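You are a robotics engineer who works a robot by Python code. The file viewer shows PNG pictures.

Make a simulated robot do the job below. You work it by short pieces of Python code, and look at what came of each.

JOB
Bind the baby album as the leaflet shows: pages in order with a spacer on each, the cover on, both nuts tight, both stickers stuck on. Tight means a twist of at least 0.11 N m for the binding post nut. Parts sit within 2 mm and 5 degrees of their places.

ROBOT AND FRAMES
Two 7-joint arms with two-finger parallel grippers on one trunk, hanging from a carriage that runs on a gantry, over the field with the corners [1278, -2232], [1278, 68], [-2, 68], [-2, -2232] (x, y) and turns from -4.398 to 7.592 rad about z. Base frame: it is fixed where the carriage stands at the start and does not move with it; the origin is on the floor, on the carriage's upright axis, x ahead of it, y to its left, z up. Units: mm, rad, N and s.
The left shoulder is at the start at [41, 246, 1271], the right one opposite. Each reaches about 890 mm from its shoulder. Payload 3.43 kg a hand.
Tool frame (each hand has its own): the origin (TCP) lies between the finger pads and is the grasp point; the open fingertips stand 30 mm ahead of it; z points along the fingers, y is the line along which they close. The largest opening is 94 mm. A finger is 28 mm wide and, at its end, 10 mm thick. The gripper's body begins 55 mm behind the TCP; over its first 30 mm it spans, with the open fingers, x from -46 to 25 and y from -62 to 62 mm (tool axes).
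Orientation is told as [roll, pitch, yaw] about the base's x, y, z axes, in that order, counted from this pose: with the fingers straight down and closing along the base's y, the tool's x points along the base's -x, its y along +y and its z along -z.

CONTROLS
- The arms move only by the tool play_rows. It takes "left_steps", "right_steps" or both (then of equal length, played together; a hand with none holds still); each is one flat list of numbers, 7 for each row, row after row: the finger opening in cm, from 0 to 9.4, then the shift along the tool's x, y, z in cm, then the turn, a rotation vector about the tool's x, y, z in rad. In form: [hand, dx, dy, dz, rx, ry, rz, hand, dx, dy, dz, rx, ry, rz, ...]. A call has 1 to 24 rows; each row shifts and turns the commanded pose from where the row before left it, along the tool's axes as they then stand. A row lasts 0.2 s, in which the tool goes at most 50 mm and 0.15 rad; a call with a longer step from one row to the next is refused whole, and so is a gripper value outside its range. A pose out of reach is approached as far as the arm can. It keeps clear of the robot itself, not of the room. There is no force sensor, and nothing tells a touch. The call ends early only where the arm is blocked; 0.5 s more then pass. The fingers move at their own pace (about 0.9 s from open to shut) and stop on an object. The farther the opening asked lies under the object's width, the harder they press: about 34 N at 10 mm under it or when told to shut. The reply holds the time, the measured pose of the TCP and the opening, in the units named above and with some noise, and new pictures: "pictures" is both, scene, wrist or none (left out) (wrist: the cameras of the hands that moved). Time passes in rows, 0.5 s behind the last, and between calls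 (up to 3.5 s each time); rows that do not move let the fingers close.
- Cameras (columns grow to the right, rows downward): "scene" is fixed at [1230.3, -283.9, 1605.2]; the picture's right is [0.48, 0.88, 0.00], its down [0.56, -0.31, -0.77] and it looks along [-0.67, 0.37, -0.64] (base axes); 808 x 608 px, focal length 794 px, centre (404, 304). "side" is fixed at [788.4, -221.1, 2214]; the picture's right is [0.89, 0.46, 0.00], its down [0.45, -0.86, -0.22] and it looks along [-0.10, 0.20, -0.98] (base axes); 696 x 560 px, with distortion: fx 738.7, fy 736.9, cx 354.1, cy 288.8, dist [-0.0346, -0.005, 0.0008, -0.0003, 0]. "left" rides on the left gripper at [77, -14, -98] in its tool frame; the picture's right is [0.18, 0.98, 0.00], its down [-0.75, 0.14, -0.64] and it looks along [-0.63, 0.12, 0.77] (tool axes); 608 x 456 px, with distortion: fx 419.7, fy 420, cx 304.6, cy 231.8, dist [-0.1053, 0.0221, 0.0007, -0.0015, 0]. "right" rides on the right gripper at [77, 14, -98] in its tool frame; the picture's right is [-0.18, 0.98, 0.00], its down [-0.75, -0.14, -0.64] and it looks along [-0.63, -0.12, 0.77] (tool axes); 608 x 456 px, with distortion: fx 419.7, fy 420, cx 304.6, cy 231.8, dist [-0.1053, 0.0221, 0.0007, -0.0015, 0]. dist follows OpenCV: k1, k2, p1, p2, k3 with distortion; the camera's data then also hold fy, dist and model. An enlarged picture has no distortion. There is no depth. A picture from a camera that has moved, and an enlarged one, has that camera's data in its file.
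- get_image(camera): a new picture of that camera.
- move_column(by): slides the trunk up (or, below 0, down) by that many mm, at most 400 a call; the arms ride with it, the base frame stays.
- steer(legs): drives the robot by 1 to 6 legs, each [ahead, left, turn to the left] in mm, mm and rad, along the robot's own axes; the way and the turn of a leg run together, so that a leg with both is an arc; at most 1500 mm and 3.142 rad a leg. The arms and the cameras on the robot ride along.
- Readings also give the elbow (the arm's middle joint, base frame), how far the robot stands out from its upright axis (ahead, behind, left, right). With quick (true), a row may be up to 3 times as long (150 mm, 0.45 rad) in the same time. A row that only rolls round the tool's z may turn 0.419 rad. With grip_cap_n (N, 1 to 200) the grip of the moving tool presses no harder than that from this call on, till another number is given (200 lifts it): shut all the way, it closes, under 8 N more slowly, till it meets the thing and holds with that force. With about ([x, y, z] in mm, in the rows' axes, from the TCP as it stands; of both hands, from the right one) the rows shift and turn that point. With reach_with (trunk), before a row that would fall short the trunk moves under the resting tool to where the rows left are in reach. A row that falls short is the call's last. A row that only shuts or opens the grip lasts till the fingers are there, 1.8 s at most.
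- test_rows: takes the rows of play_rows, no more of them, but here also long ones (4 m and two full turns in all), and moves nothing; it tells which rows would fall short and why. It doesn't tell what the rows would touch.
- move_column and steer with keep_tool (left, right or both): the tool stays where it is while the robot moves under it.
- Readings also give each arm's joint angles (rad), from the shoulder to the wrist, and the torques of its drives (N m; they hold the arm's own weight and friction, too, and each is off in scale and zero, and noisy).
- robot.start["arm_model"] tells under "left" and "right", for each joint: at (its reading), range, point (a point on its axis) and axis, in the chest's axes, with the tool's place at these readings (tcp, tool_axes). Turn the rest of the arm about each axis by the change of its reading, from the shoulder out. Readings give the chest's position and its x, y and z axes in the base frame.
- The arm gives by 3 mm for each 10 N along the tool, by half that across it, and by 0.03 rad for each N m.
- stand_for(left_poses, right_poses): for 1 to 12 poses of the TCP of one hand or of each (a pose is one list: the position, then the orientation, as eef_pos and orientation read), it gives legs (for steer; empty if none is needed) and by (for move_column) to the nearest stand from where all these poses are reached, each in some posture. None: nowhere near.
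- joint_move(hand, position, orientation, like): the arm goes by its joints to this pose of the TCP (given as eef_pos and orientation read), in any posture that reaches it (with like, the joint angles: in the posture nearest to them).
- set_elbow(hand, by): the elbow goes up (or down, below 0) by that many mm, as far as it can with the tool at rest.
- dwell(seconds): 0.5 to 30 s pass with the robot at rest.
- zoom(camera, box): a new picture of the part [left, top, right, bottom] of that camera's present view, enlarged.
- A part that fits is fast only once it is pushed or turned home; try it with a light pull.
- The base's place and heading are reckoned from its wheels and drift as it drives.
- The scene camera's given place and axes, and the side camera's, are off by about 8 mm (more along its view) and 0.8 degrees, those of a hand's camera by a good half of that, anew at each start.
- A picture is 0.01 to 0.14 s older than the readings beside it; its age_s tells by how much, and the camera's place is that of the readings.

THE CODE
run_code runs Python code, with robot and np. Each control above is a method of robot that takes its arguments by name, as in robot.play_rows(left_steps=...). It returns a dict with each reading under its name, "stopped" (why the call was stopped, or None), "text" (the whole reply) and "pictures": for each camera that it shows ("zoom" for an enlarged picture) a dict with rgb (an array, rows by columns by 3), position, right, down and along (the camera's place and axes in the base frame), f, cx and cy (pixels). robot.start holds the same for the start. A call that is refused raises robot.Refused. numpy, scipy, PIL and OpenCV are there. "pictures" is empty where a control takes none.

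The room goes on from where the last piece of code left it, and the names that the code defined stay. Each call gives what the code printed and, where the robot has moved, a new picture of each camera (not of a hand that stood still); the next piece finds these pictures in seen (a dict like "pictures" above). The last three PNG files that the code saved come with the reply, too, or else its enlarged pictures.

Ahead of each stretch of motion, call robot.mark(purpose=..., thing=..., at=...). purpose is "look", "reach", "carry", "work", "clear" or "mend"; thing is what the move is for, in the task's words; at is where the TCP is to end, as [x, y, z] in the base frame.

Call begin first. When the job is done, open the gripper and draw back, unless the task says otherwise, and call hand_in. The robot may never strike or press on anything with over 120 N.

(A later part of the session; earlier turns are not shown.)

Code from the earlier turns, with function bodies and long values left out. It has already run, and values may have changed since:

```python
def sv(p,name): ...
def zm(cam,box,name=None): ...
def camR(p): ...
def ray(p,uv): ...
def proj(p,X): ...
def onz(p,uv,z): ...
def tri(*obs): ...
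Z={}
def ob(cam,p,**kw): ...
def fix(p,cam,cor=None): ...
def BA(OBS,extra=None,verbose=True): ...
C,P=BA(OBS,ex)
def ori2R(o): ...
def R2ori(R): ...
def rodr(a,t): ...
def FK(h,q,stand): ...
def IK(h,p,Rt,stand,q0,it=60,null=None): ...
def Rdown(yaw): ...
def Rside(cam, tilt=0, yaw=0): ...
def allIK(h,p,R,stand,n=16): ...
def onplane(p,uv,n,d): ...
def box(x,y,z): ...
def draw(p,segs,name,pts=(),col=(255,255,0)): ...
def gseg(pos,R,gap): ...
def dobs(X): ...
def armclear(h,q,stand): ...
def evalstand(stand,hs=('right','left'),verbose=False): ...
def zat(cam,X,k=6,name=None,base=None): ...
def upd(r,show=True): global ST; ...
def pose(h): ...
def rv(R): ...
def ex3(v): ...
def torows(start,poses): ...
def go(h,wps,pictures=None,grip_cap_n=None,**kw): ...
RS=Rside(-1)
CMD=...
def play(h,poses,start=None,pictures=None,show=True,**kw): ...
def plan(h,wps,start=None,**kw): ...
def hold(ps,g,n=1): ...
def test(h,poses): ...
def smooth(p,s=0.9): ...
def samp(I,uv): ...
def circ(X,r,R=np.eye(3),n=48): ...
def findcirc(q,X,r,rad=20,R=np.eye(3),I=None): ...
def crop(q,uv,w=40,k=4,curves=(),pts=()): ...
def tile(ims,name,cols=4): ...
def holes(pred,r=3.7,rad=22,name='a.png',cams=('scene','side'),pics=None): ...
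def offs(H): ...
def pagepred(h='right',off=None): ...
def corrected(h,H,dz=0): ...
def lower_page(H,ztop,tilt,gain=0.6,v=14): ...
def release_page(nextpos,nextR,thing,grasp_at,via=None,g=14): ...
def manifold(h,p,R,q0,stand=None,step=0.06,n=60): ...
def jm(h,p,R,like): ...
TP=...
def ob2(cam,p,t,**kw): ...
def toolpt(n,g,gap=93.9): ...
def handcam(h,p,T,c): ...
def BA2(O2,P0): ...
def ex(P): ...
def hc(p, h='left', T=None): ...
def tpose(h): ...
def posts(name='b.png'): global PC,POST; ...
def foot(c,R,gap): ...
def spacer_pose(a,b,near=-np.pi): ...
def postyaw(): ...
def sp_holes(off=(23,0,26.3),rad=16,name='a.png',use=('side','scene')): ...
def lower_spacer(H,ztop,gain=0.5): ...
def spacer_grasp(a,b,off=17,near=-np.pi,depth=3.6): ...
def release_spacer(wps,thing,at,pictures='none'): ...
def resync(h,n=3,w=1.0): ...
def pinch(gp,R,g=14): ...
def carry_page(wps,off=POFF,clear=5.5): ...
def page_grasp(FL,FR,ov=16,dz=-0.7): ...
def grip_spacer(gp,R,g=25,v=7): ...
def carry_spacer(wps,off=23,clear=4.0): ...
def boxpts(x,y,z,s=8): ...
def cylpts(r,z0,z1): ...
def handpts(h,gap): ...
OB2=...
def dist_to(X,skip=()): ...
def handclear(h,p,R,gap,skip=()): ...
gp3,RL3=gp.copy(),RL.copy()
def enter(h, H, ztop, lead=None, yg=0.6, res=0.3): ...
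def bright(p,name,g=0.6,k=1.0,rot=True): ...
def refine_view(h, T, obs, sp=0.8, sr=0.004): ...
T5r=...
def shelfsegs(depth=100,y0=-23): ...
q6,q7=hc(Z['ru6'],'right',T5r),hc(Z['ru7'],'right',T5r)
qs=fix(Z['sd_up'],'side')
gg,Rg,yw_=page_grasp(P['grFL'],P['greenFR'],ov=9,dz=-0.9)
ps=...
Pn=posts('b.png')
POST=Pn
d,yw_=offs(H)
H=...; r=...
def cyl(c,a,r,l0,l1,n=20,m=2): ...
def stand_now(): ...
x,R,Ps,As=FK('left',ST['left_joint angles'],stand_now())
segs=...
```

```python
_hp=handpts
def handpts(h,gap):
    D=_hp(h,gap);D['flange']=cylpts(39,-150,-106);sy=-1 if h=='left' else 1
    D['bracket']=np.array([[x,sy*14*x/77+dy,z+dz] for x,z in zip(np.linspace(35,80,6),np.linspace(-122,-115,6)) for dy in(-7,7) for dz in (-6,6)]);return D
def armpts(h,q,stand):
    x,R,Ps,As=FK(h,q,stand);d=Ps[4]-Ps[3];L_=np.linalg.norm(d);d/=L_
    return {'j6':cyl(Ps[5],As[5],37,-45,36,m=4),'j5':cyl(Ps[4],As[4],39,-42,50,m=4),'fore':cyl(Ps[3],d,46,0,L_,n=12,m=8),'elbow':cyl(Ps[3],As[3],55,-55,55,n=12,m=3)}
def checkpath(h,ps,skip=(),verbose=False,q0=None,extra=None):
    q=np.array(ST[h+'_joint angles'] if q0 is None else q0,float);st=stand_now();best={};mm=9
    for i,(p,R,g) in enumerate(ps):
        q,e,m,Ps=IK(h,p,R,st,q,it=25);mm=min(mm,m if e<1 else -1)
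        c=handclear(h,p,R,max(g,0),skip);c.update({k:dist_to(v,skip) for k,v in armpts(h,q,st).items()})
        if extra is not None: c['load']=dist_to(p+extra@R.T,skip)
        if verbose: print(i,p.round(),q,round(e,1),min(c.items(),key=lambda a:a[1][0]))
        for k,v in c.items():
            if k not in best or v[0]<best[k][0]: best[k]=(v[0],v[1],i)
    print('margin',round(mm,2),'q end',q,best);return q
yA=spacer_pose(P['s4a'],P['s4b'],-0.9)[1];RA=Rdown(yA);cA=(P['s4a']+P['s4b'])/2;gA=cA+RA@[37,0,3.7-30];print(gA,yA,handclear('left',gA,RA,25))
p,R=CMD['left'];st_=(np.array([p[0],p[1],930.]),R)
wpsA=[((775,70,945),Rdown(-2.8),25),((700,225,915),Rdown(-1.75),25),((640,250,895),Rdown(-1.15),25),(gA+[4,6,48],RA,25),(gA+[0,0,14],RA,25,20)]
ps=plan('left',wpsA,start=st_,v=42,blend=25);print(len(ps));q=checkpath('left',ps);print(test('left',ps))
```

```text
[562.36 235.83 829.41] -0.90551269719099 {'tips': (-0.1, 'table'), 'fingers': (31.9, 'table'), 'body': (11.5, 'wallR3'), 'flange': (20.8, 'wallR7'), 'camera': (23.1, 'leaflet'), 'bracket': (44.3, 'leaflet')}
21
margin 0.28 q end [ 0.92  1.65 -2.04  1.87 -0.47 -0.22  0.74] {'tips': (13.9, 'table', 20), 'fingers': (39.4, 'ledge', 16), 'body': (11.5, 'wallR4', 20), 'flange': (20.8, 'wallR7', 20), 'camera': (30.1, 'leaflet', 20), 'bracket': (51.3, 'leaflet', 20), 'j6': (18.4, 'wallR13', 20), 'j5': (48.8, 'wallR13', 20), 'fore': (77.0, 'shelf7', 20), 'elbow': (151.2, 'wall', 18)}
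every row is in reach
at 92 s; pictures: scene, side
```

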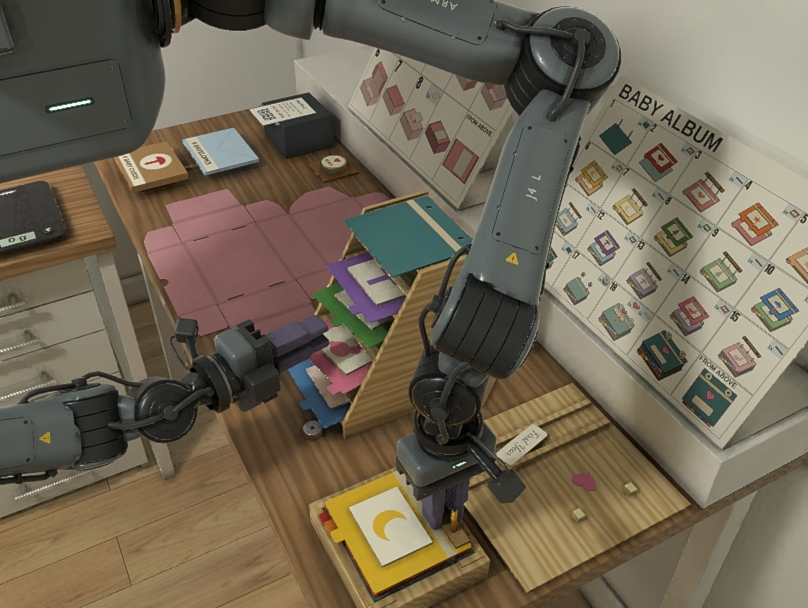

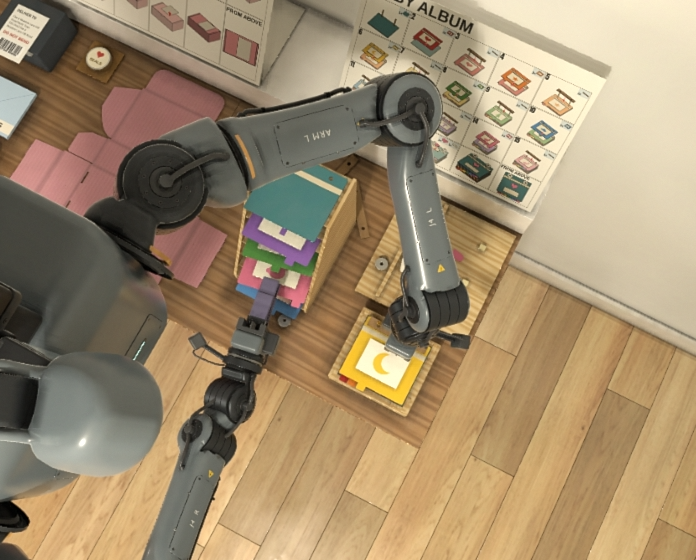

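```python
r=release_spacer(wpsA,'spacer',gA)
Z['l5']=zm('left',[150,0,560,330]);draw(hc(Z['l5']),foot(gA,RA,25),'a.png',[P['s4a'],P['s4b'],P['s5a'],P['s5b']])
Pn=posts('b.png');POST=Pn;PC=POST.mean(0)
```

```text
left t 93.6 rows 6 pos [783.1   6.1 927. ] err [-0.03  0.54 -1.23] rot err deg [-0.17 -0.06  0.05] gap 24.1 q [1.23, 1.038, -1.745, 1.934, -1.182, -0.321, -0.728] elbow [634.5, 224.5, 1304.8] chest [403.2, -298.8, 1374.3]
every row is in reach
left t 98.1 rows 21 pos [562.7 236.4 842.9] err [ 0.34  0.57 -0.51] rot err deg [ 0.08 -0.01  0.14] gap 24.1 q [0.929, 1.653, -2.039, 1.874, -0.475, -0.223, 0.742] elbow [438.2, 286.4, 1361.8] chest [403.2, -298.9, 1374.5]
  post [727.6    5.87 890.9 ] [0.1, 0.1] moved [0.11 0.15 0.02]
  post [807.36   5.34 890.87] [0.0, 0.0] moved [ 0.17 -0.01  0.14]
at 98 s; pictures: scene, left, side, a.png, b.png
```

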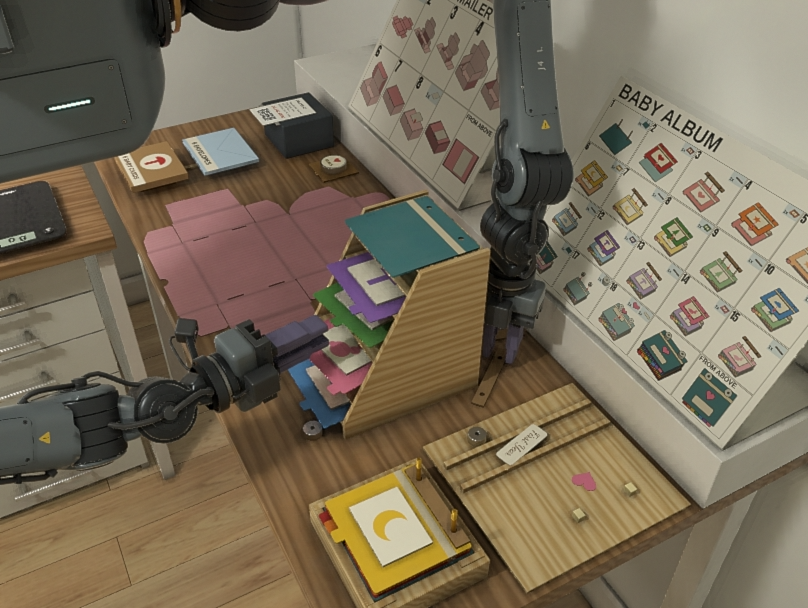

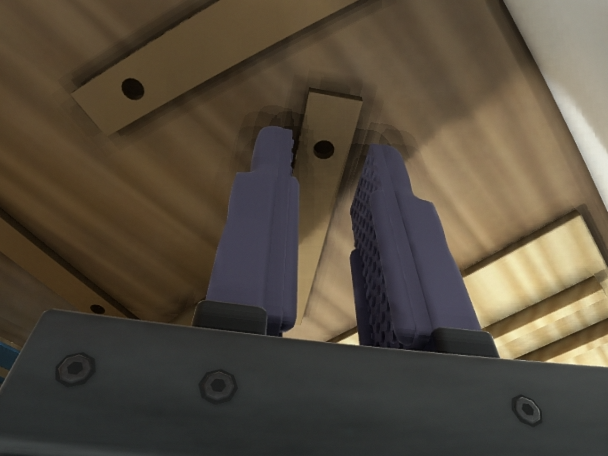

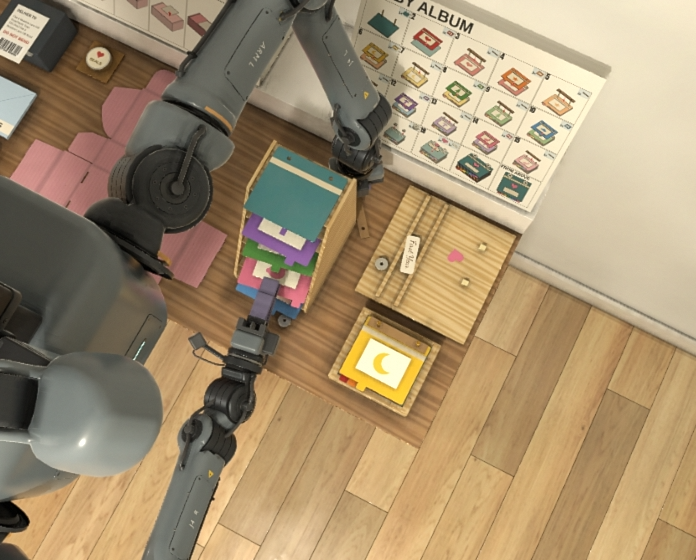

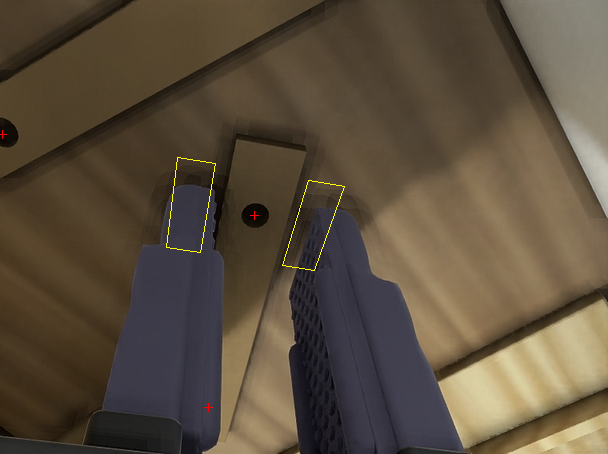

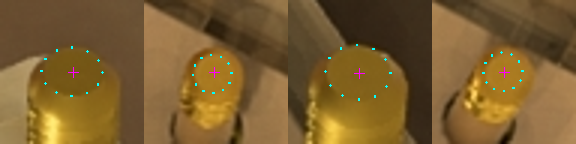

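```python
Z['l6']=zm('left',[0,190,180,340]);bright(Z['l6'],'b.png',0.6);TP['left',6]=tpose('left')
pl_=hc(robot.get_image(camera='left')['pictures']['left']);print('7 hole R',onz(pl_,(98,309),803.2),onz(pl_,(0,208),803.2),onz(pl_,(135,316),803.2))
CUR='green page'
r=pinch(gg+[-0.5,0,-0.5],Rg)
zat('scene',gg+[0,20,0],6,'c.png')
if r['right_finger_gap']<2:
    off=np.array([0,1.5,130.3])
    r=carry_page([(gg+[-1,-18,1.5],Rg,0,22),(gg+[-1,-115,3],Rg,0,34),((670,-135,945),RS,0)],off=off)
    H=holes(pagepred(off=off),rad=30);offs(H);off=(H.mean(0)-CMD['right'][0])@CMD['right'][1];print(off)
```

```text
7 hole R [553.94  97.78 803.2 ] [492.22 123.13 803.2 ] [569.43 107.78 803.2 ]
right t 99.9 rows 5 pos [529.2 -16.3 947.3] err [1.95 1.07 1.82] rot err deg [-0.27 -0.05  0.06] gap 0.7 q [0.606, 0.033, -2.026, 1.473, 0.318, 0.222, 2.196] elbow [625.7, -529.0, 1086.4] chest [403.3, -298.8, 1374.6]
right t 103.0 rows 13 pos [ 767.3 -123.8  898.3] err [0.68 0.89 1.91] rot err deg [-0.16  0.23  0.21] gap 0.6 q [0.723, 0.185, -1.864, 1.134, 0.349, 0.599, 2.445] elbow [660.3, -578.8, 1112.7] chest [403.3, -297.5, 1375.0]
  hole [727.68   7.63 898.98] [0.0, 0.0] [np.float64(5.1), np.float64(7.3)]
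  hole [807.52   6.44 898.78] [0.0, 0.0] [np.float64(6.3), np.float64(7.2)]
  to posts [-0.12 -1.44 -7.99] yaw deg 0.48 dz between holes -0.19 dist 79.85
[ -0.11   2.49 131.74]
at 103 s; pictures: scene, right, side, b.png, c.png, a.png
```

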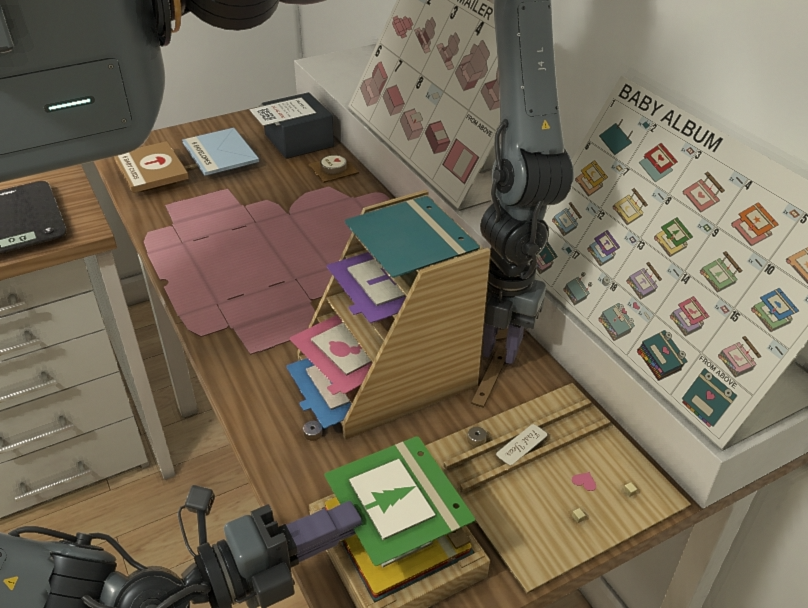

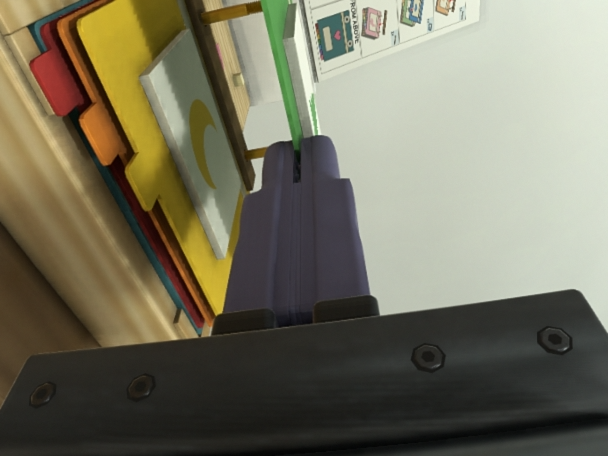

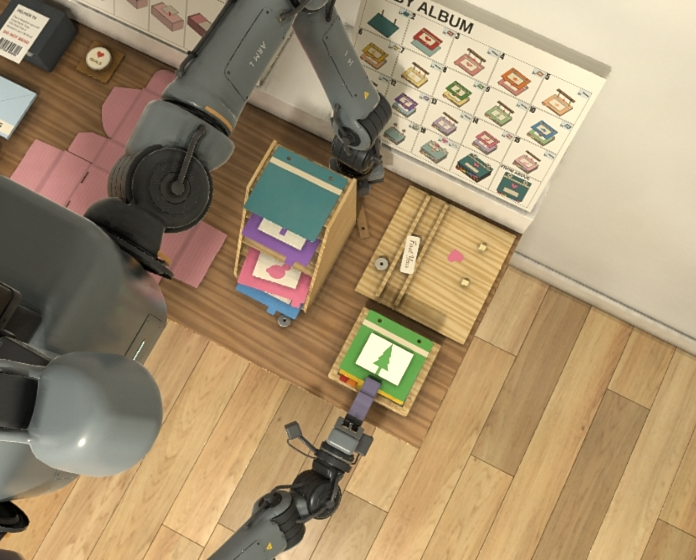

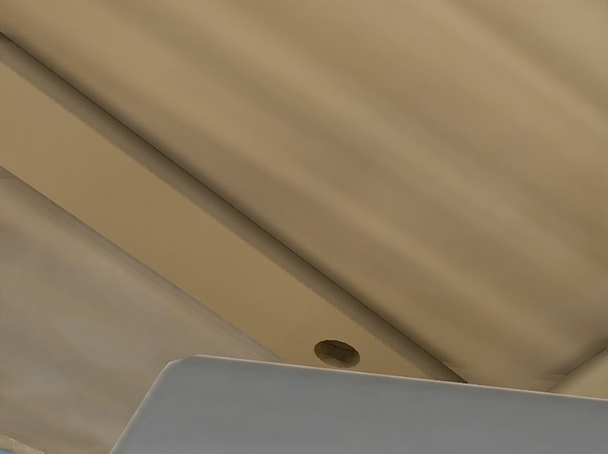

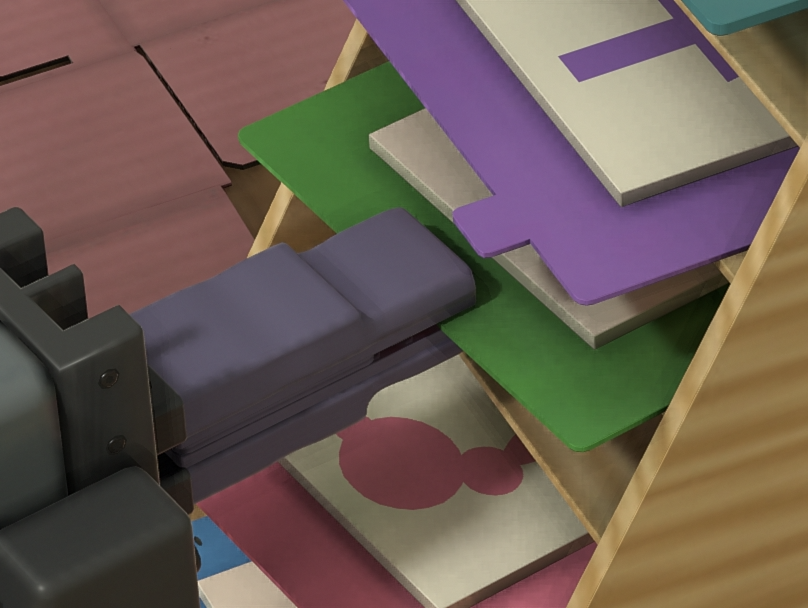

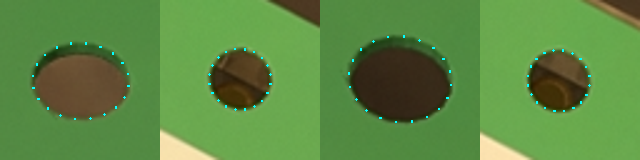

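```python
CMD['right']=(CMD['right'][0]+[1.0,0.2,1.4],ex3(np.radians([-0.13,0.1,0]))@CMD['right'][1]);off=(H.mean(0)-CMD['right'][0])@CMD['right'][1];print(off)
def put_page(H,off,ztop,tilt=3.5,zin=887.5):
    enter('right',H,zin);H=holes(pagepred(off=off),rad=12);d,_=offs(H)
    if np.linalg.norm(d[:2])<1.6 and H[:,2].max()<zin+2.2:
        play('right',lower_page(H,ztop,np.radians(tilt)),pictures='none');H=holes(pagepred(off=off),rad=10,name='b.png');offs(H)
    return H
H=put_page(H,off,858.0)
Z['blue_sc']=zat('scene',(514,-50,826),6);Z['blue_sd']=zat('side',(514,-50,826),6)
q=fix(Z['blue_sc'],'scene')
def pageoutline(c,yaw,z,tab=0):
    Rz=rodr([0,0,1],yaw);pp=[(-65,120),(-65,0),(tab-8,0),(tab-8,-12),(tab+8,-12),(tab+8,0),(65,0),(65,120)];W=[np.array([c[0],c[1],z])+Rz@[a,b,0] for a,b in pp];return list(zip(W[:-1],W[1:]))
draw(q,pageoutline((513.5,-51),0,826.8,18),'c.png')
```

```text
[  0.89   1.39 131.53]
  to posts [-0.12 -1.44 -7.99] yaw deg 0.48 dz between holes -0.19 dist 79.85
right t 104.2 rows 5 pos [ 768.1 -125.7  886. ] err [-0.09 -0.16 -0.41] rot err deg [-0.03  0.13 -0.19] gap 0.6 q [0.7, 0.164, -1.855, 1.073, 0.349, 0.637, 2.44] elbow [655.9, -569.8, 1108.5] chest [403.3, -297.5, 1375.0]
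  hole [728.31   6.36 887.  ] [0.1, 0.1] [np.float64(4.9), np.float64(6.9)]
  hole [808.26   5.2  886.88] [0.1, 0.1] [np.float64(4.9), np.float64(6.7)]
  to posts [-0.8  -0.18  3.95] yaw deg 0.45 dz between holes -0.13 dist 79.95
right t 105.7 rows 5 pos [ 766.6 -125.1  863.8] err [-1.11  0.33 -1.68] rot err deg [-0.02  0.14 -0.19] gap 0.6 q [0.693, 0.147, -1.868, 1.03, 0.312, 0.616, 2.423] elbow [652.8, -566.0, 1106.8] chest [403.5, -297.6, 1375.0]
  hole [726.98   5.7  856.96] [0.1, 0.1] [np.float64(5.0), np.float64(4.7)]
  hole [806.81   4.45 856.73] [0.0, 0.0] [np.float64(5.0), np.float64(5.3)]
  to posts [ 0.59  0.53 34.04] yaw deg 0.52 dz between holes -0.24 dist 79.84
at 106 s; pictures: scene, right, side, a.png, b.png, c.png
```

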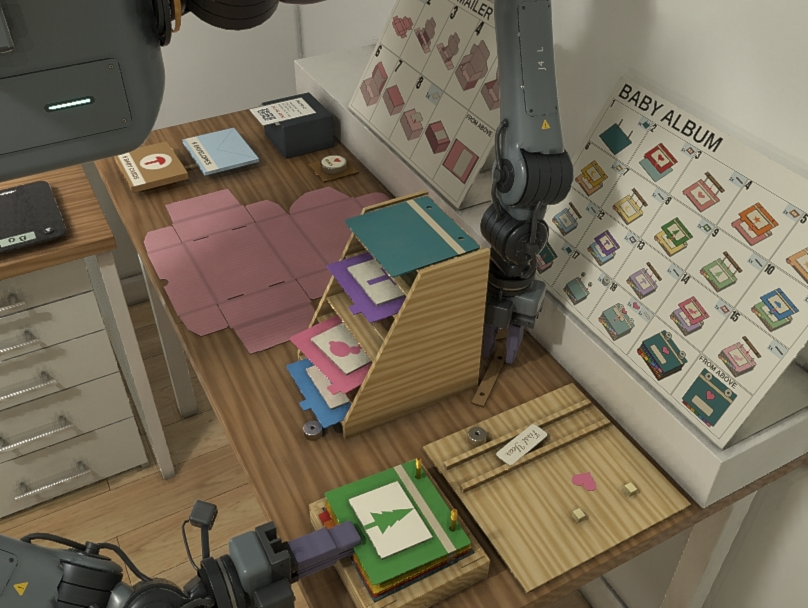

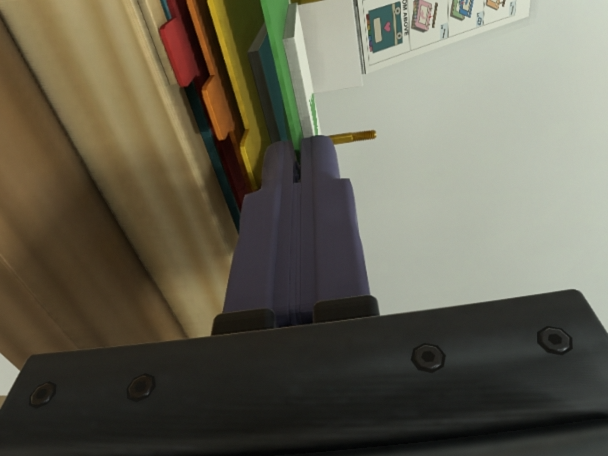

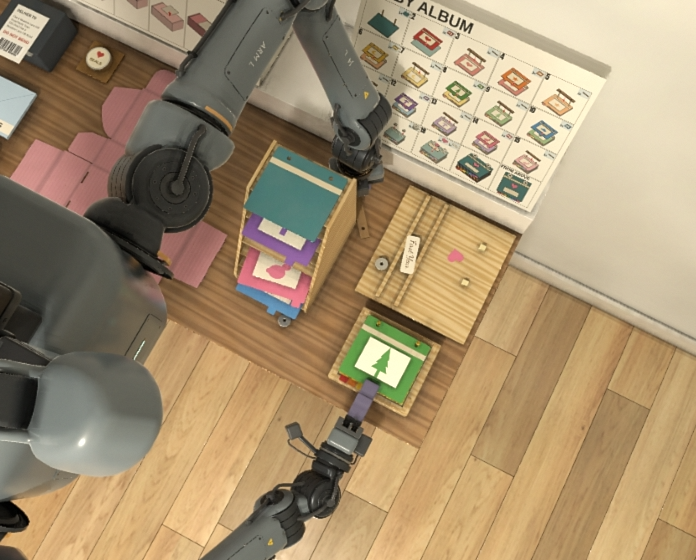

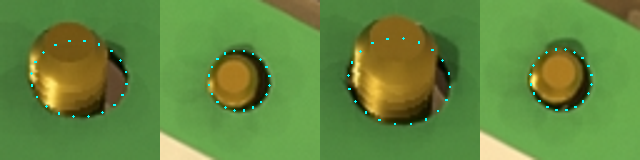

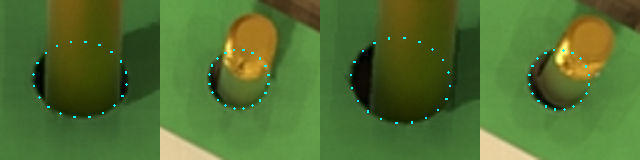

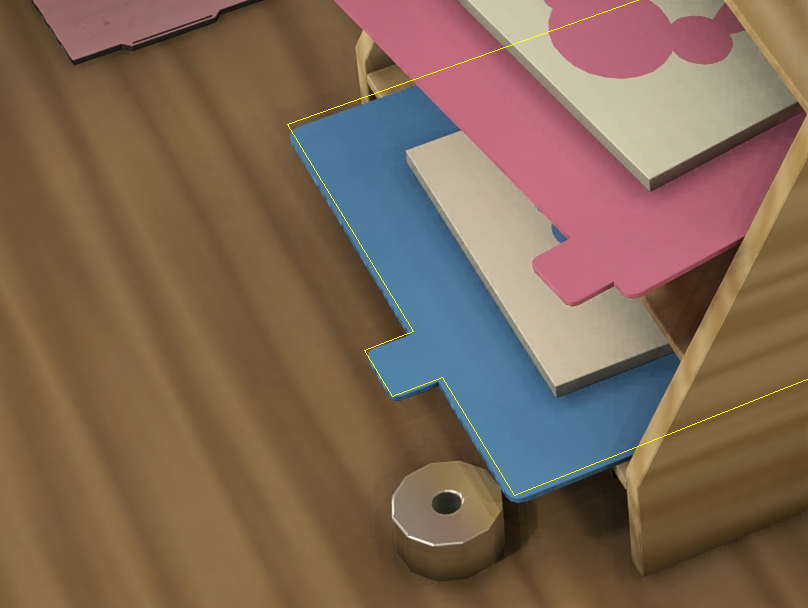

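```python
Rb=Rside(-1,np.radians(16));gb=np.array([507.5,-35.0,828.5])-30*Rb[:,2];print(gb,handclear('right',gb,Rb,22))
r=release_page(gb+[0,-42,1],Rb,'blue page',gb.round(),via=[((570,-160,858),Rb,22)],g=22)
Pn=posts('b.png');POST=Pn;PC=POST.mean(0)
zat('scene',(766,-40,850),4,'b.png')
r=grip_spacer(gA+[0,0,0.1],RA)
zat('scene',gA-[0,0,15],6,'c.png')
load=boxpts((-97,23),(-9,9),(26,30))
wps=[(CMD['left'][0]+[3,4,30],None,0,18),((640,250,895),Rdown(-1.15),0),((715,220,925),Rdown(-1.9),0)]
RJ=Rdown(-np.pi+postyaw());t=np.array([POST[1][0],POST[1][1],925.4])-RJ[:,0]*3
ps=plan('left',wps+[(t+[0,40,16],RJ,0),(t+[0,4,9],RJ,0,25),(t,RJ,0,10)],v=40,blend=15);print(len(ps));checkpath('left',[(a,b,17) for a,b,c in ps],extra=load)
```

```text
[507.5  -63.84 836.77] {'tips': (8.8, 'table'), 'fingers': (12.8, 'table'), 'body': (6.3, 'table'), 'flange': (33.4, 'table'), 'camera': (63.0, 'table'), 'bracket': (70.4, 'table')}
right t 108.2 rows 7 pos [ 768.8 -167.7  867.6] err [ 1.09 -0.27  0.12] rot err deg [-0.02  0.14 -0.19] gap 5.1 q [0.724, 0.258, -1.899, 1.134, 0.346, 0.623, 2.435] elbow [660.0, -605.6, 1117.7] chest [403.4, -297.4, 1374.6]
right t 110.4 rows 10 pos [ 506.8 -105.9  838.1] err [-0.7  -0.06  0.33] rot err deg [ 0.26  0.11 -0.11] gap 22.5 q [0.483, 0.204, -2.11, 1.497, 0.408, 0.028, 2.075] elbow [585.4, -588.7, 1064.9] chest [403.3, -297.5, 1374.5]
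  post [727.51   5.   890.98] [0.0, 0.0] moved [-0.09 -0.86  0.08]
  post [807.29   4.61 890.9 ] [0.0, 0.0] moved [-0.07 -0.73  0.03]
left t 112.5 rows 5 pos [562.7 234.7 829.6] err [ 0.34 -1.13  0.09] rot err deg [ 0.08 -0.01  0.14] gap 17.0 q [0.904, 1.611, -2.058, 1.838, -0.429, -0.218, 0.749] elbow [447.6, 289.5, 1355.6] chest [403.4, -297.4, 1374.5]
24
margin 0.26 q end [ 1.23  0.99 -1.73  1.85 -1.19 -0.3  -0.75] {'tips': (4.1, 'table', 0), 'fingers': (36.1, 'table', 0), 'body': (11.6, 'wallR4', 0), 'flange': (21.2, 'wallR7', 0), 'camera': (24.7, 'leaflet', 0), 'bracket': (45.9, 'leaflet', 0), 'j6': (18.8, 'wallR12', 0), 'j5': (40.0, 'wallR13', 0), 'fore': (69.3, 'shelf7', 0), 'elbow': (150.1, 'wall', 2), 'load': (4.1, 'table', 0)}
at 113 s; pictures: scene, right, left, side, b.png, c.png
```

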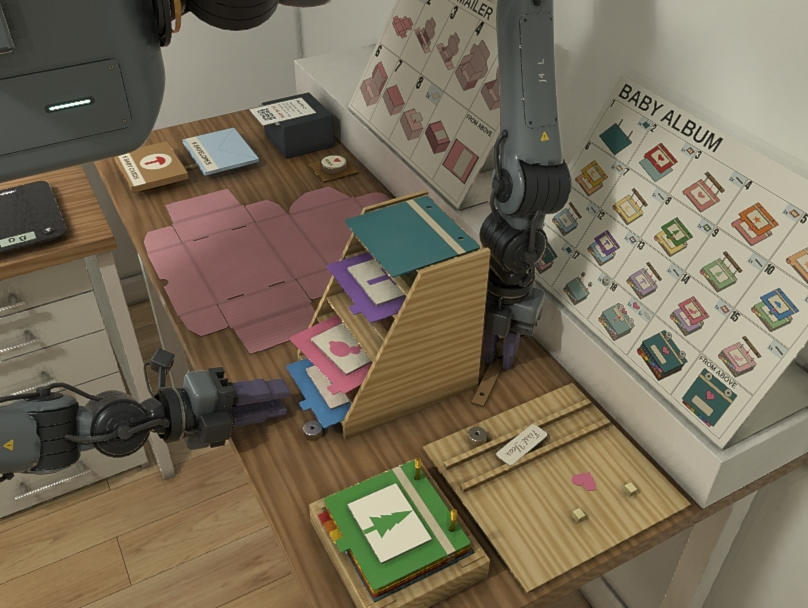

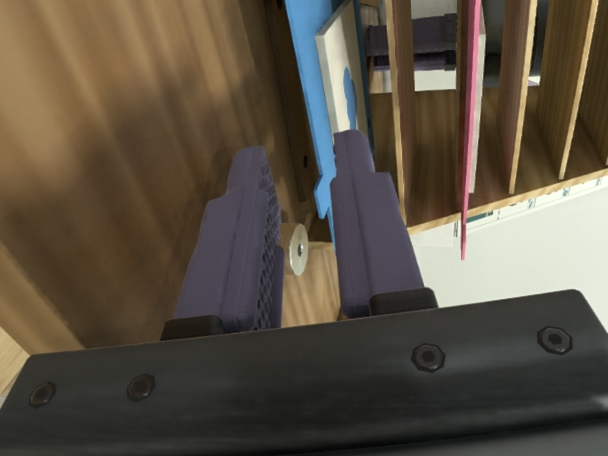

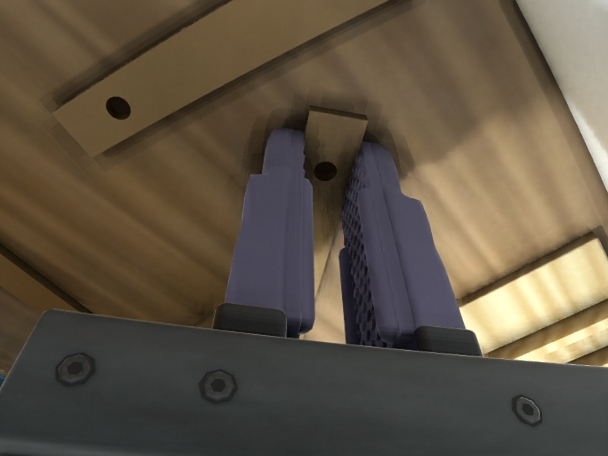

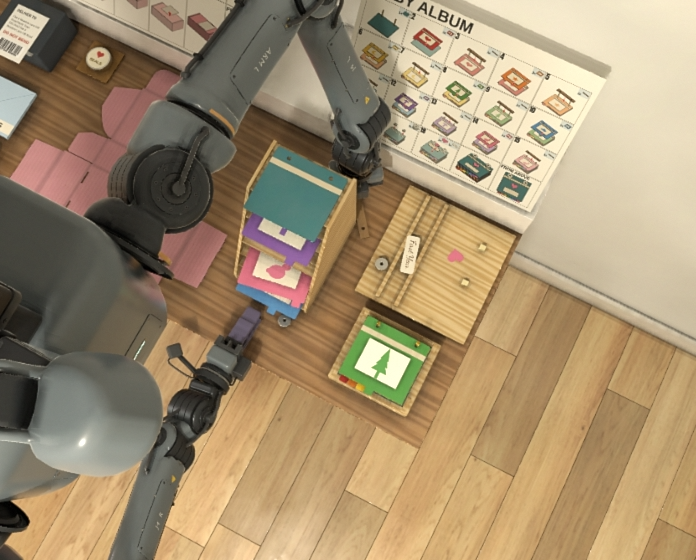

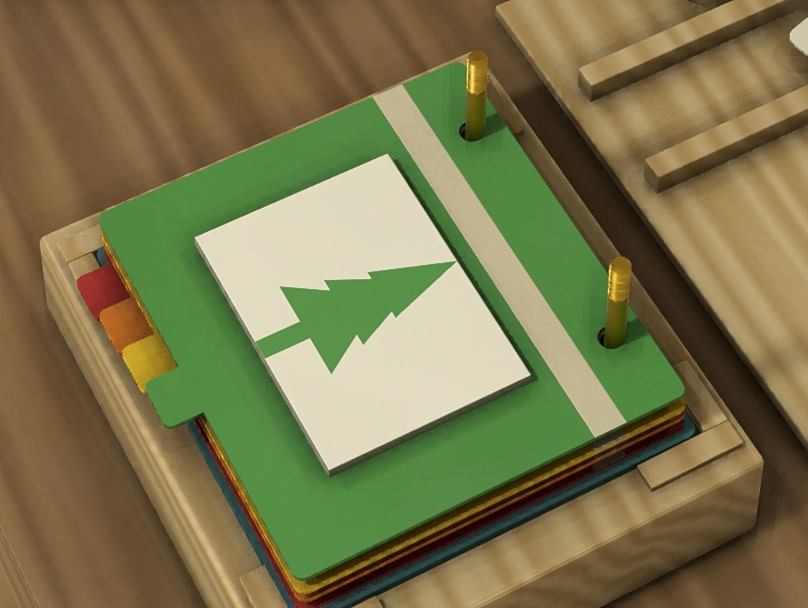

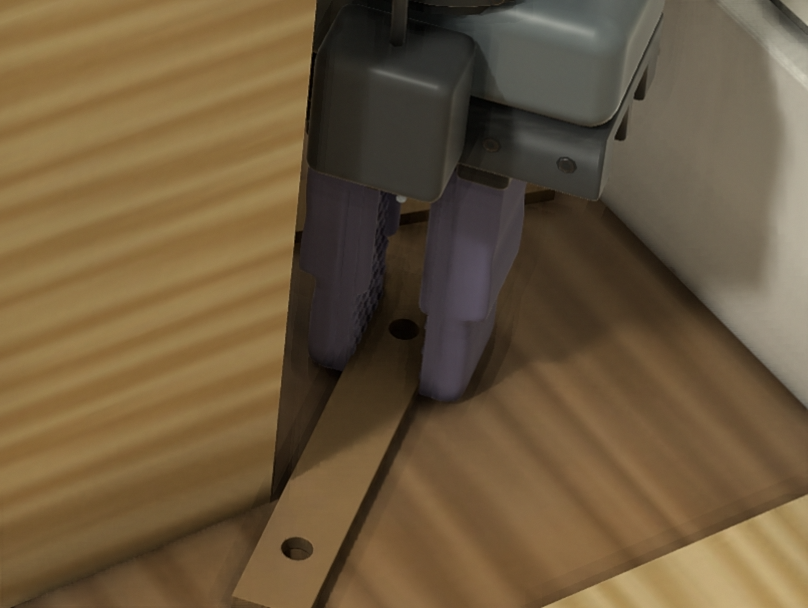

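```python
cl=[dist_to(p+load@R.T,('table','tray')) for p,R,g in ps];print(cl[:10],min(cl))
if min(cl)[0]>2.5:
    robot.mark(purpose='carry',thing='spacer',at=[804,5,885])
    r=play('left',ps,pictures='none')
    B=zm('left',[220,60,440,240],'c.png');p,R=tpose('left');q=hc(B);uv,s=findcirc(q,p+R@[3,0,26.3],3.7,25);o=(onz(q,uv,p[2]-26.3)-p)@R;print(o,s)
    H=sp_holes(off=o,use=('side',));offs(H)
    draw(fix(zat('scene',POST[1],6),'scene'),[(H[1]+R@a,H[1]+R@b) for a,b in box((-100,20),(-9,9),(0,4))],'b.png')
```

```text
[(5.0, 'rackwallR'), (6.5, 'rackwallR'), (13.2, 'wallR0'), (37.4, 'wallR1'), (38.5, 'ledge'), (42.7, 'ledge'), (48.3, 'ledge'), (54.4, 'ledge'), (59.1, 'ledge'), (63.6, 'ledge')] (5.0, 'rackwallR')
left t 117.6 rows 24 pos [802.3   4.  924.9] err [-1.99 -0.62 -0.5 ] rot err deg [ 0.17 -0.12  0.25] gap 16.6 q [1.218, 0.993, -1.719, 1.857, -1.19, -0.309, -0.749] elbow [640.6, 212.1, 1297.9] chest [402.7, -298.0, 1377.0]
[ 2.65 -0.12 26.31] 4.1305095516519845
  holes [724.49   4.45 898.77] [804.49   4.4  898.77] vs robot [-1.5  -0.11  0.  ] yaw vs robot 0.0 res [0.01 0.01 0.   0.  ] [np.float64(6.8)]
  to posts [ 2.9   0.38 -7.83] yaw deg -0.25 dz between holes 0.0 dist 80.0
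at 118 s; pictures: scene, left, side, c.png, a.png, b.png
```

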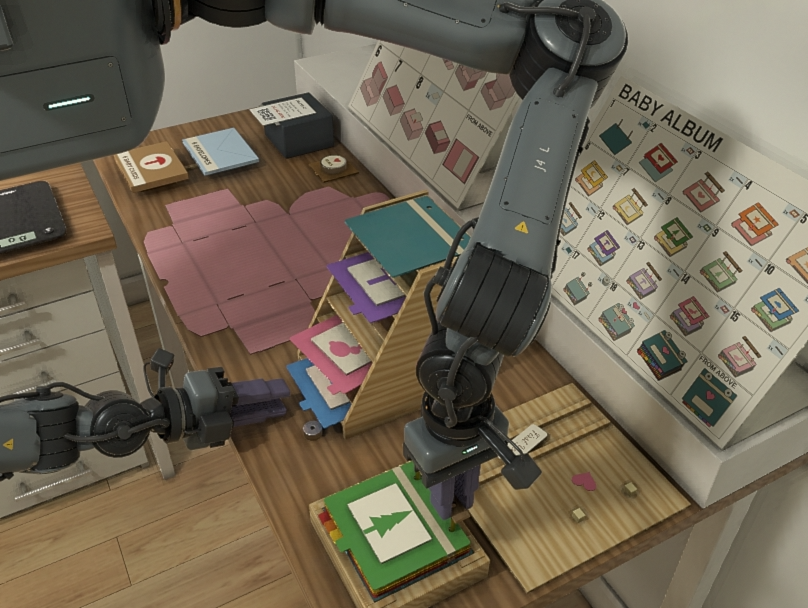

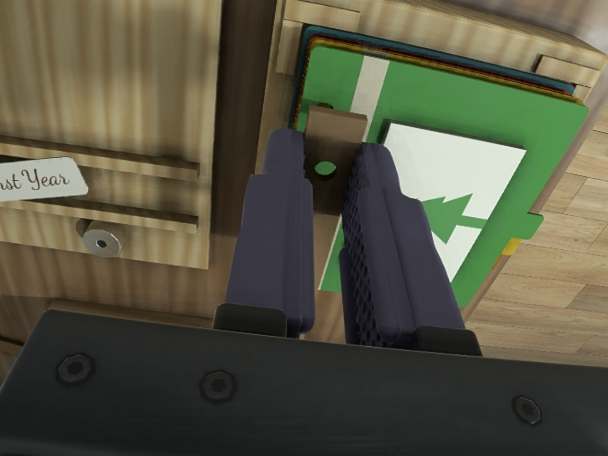

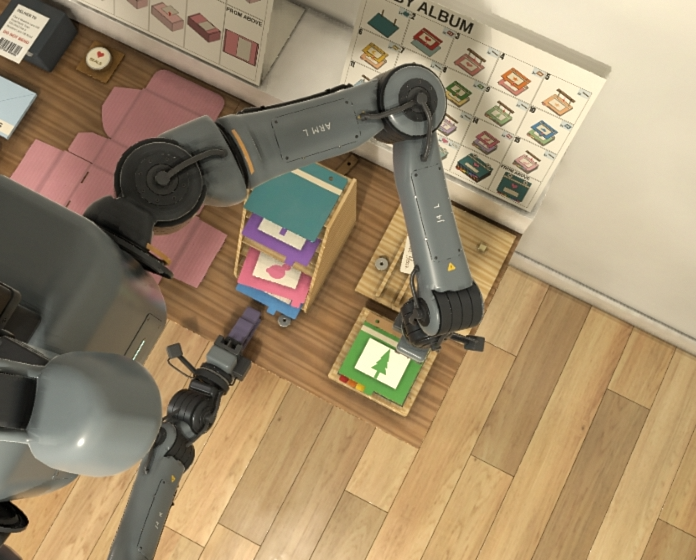

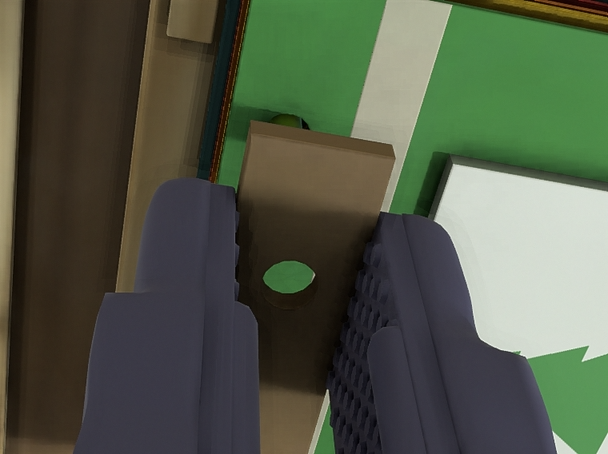

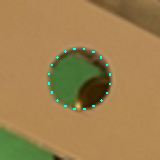

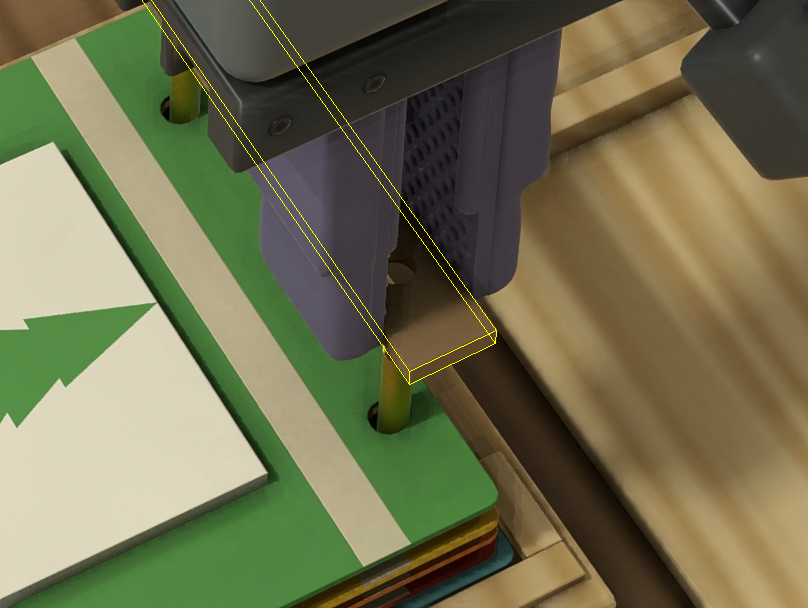

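```python
def put_spacer(H,o,ztop,use=('side','scene'),zin=890.8):
    enter('left',H,zin);H=sp_holes(off=o,use=use);d,_=offs(H)
    if np.linalg.norm(d[:2])<1.5 and H[:,2].mean()<zin+1.8:
        zm('left',[220,20,440,240],'c.png')
        lower_spacer(H,ztop);H=sp_holes(off=o,use=use,name='b.png');offs(H)
    return H
enter('left',H,890.8);H=sp_holes(off=o,use=('side',));d,_=offs(H);zm('left',[220,60,440,240],'c.png')
yB=spacer_pose(P['s5a'],P['s5b'],-1.8)[1];RB=Rdown(yB);cB=(P['s5a']+P['s5b'])/2;gB=cB+RB@[-13,0,3.7-30];print(gB,yB,handclear('left',gB,RB,25))
p,R=CMD['left'];st_=(np.array([p[0],p[1],930.]),R)
wpsB=[((795,70,945),Rdown(-2.9),25),((700,235,925),Rdown(-2.1),25),((620,252,900),RB,25),(gB+[6,16,58],RB,25),(gB+[0,2,14],RB,25,18)]
ps=plan('left',wpsB,start=st_,v=42,blend=25);print(len(ps));q=checkpath('left',ps+[(gB,RB,25)])
```

```text
to posts [ 2.9   0.38 -7.83] yaw deg -0.25 dz between holes 0.0 dist 80.0
left t 119.2 rows 6 pos [806.1   3.9 917.2] err [-0.7  -0.95 -0.23] rot err deg [ 0.23 -0.12 -0.06] gap 16.6 q [1.208, 0.979, -1.723, 1.827, -1.173, -0.311, -0.775] elbow [646.4, 210.9, 1298.8] chest [402.6, -298.0, 1376.9]
  holes [728.79   5.65 890.94] [808.78   4.96 890.94] vs robot [-0.37  0.39  0.  ] yaw vs robot -0.0 res [ 0.    0.01  0.   -0.  ] [np.float64(8.4)]
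  to posts [-1.39 -0.5   0.  ] yaw deg 0.21 dz between holes 0.0 dist 80.0
[509.21 232.19 829.44] -1.8201090707457181 {'tips': (-0.1, 'table'), 'fingers': (31.9, 'table'), 'body': (39.2, 'wallR3'), 'flange': (38.7, 'shelf6'), 'camera': (4.1, 'leaflet'), 'bracket': (26.2, 'leaflet')}
17
margin 0.26 q end [ 0.86  1.66 -2.15  1.88 -0.28 -0.24 -0.23] {'tips': (-0.1, 'table', 17), 'fingers': (31.9, 'table', 17), 'body': (21.7, 'wallR8', 11), 'flange': (28.7, 'shelf7', 13), 'camera': (4.1, 'leaflet', 17), 'bracket': (26.2, 'leaflet', 17), 'j6': (17.8, 'shelf7', 17), 'j5': (36.8, 'shelf7', 17), 'fore': (67.3, 'shelf7', 17), 'elbow': (149.1, 'wall', 15)}
at 119 s; pictures: scene, left, side, a.png, c.png
```

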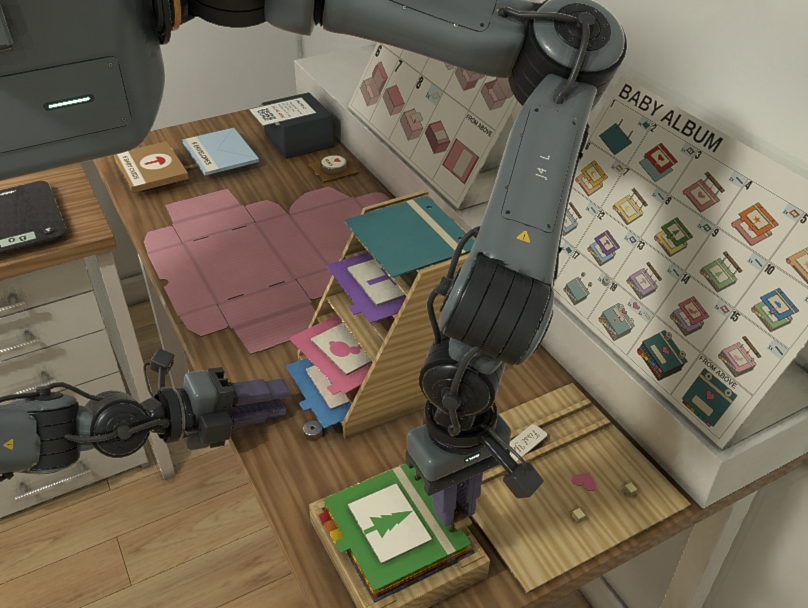

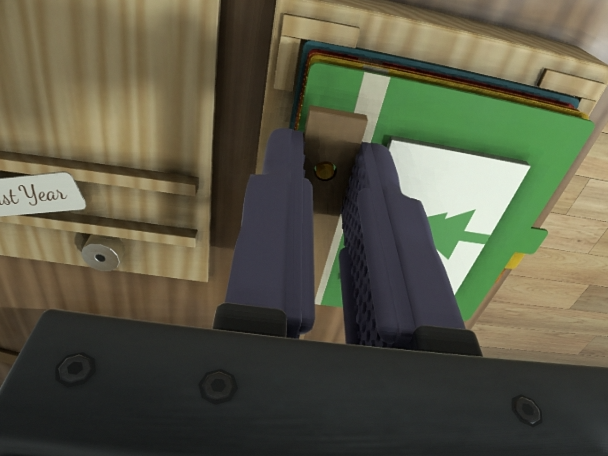

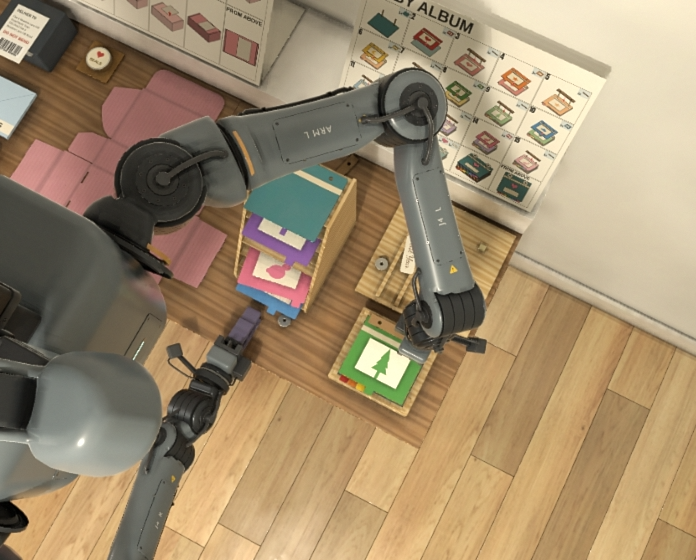

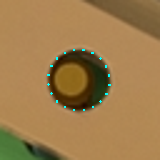

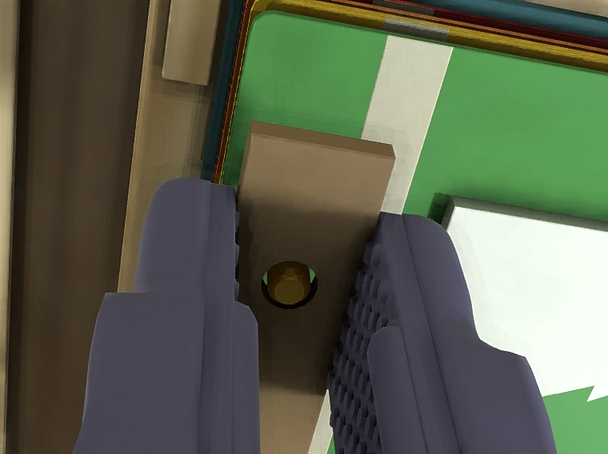

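```python
lower_spacer(H,859.6,gain=0.7);H=sp_holes(off=o,use=('side',),name='b.png');offs(H)
gB=cB+RB@[-19,0,3.7-30];print(gB,handclear('left',gB,RB,25))
wpsB=[((795,70,945),Rdown(-2.9),25),((700,235,925),Rdown(-2.1),25),((620,252,900),RB,25),(gB+[6,18,58],RB,25),(gB+[0,2,14],RB,25,18)]
r=release_spacer(wpsB,'spacer',gB)
Z['l7']=zm('left',[150,0,560,330]);TP['left',7]=tpose('left');draw(hc(Z['l7']),foot(gB,RB,25),'a.png',[P['s5a'],P['s5b']])
Pn=posts('b.png');POST=Pn;PC=POST.mean(0)
zat('scene',(510,300,920),5,'c.png')
```

```text
left t 120.4 rows 5 pos [806.    2.1 885.6] err [ 0.17 -2.4  -0.49] rot err deg [ 0.23 -0.   -0.06] gap 16.6 q [1.187, 0.946, -1.782, 1.766, -1.093, -0.318, -0.808] elbow [648.8, 201.8, 1283.6] chest [404.2, -299.0, 1373.7]
  holes [728.03   4.74 859.54] [808.02   4.05 859.54] vs robot [-0.54  0.56  0.  ] yaw vs robot -0.0 res [ 0.    0.01  0.   -0.01] [np.float64(5.4)]
  to posts [-0.63  0.41 31.4 ] yaw deg 0.21 dz between holes 0.0 dist 80.0
[507.73 226.38 829.44] {'tips': (-0.1, 'table'), 'fingers': (31.9, 'table'), 'body': (37.9, 'wallL3'), 'flange': (34.2, 'shelf6'), 'camera': (9.1, 'leaflet'), 'bracket': (31.2, 'leaflet')}
left t 122.4 rows 6 pos [805.5   3.2 929.1] err [-0.33 -1.3   0.21] rot err deg [ 0.11 -0.12 -0.06] gap 23.9 q [1.253, 0.993, -1.74, 1.864, -1.197, -0.291, -0.742] elbow [646.0, 215.0, 1303.1] chest [404.2, -299.0, 1373.6]
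every row is in reach
left t 126.3 rows 18 pos [506.5 230.3 842.3] err [-1.23  1.92 -1.14] rot err deg [-0.04  0.07 -0.17] gap 24.9 q [0.883, 1.719, -2.145, 1.936, -0.323, -0.253, -0.25] elbow [415.5, 284.8, 1376.9] chest [404.2, -299.7, 1374.2]
  post [728.04   5.43 891.01] [0.0, 0.0] moved [0.53 0.43 0.03]
  post [807.92   4.83 891.19] [0.1, 0.1] moved [0.63 0.22 0.29]
at 126 s; pictures: scene, left, side, a.png, b.png, c.png
```

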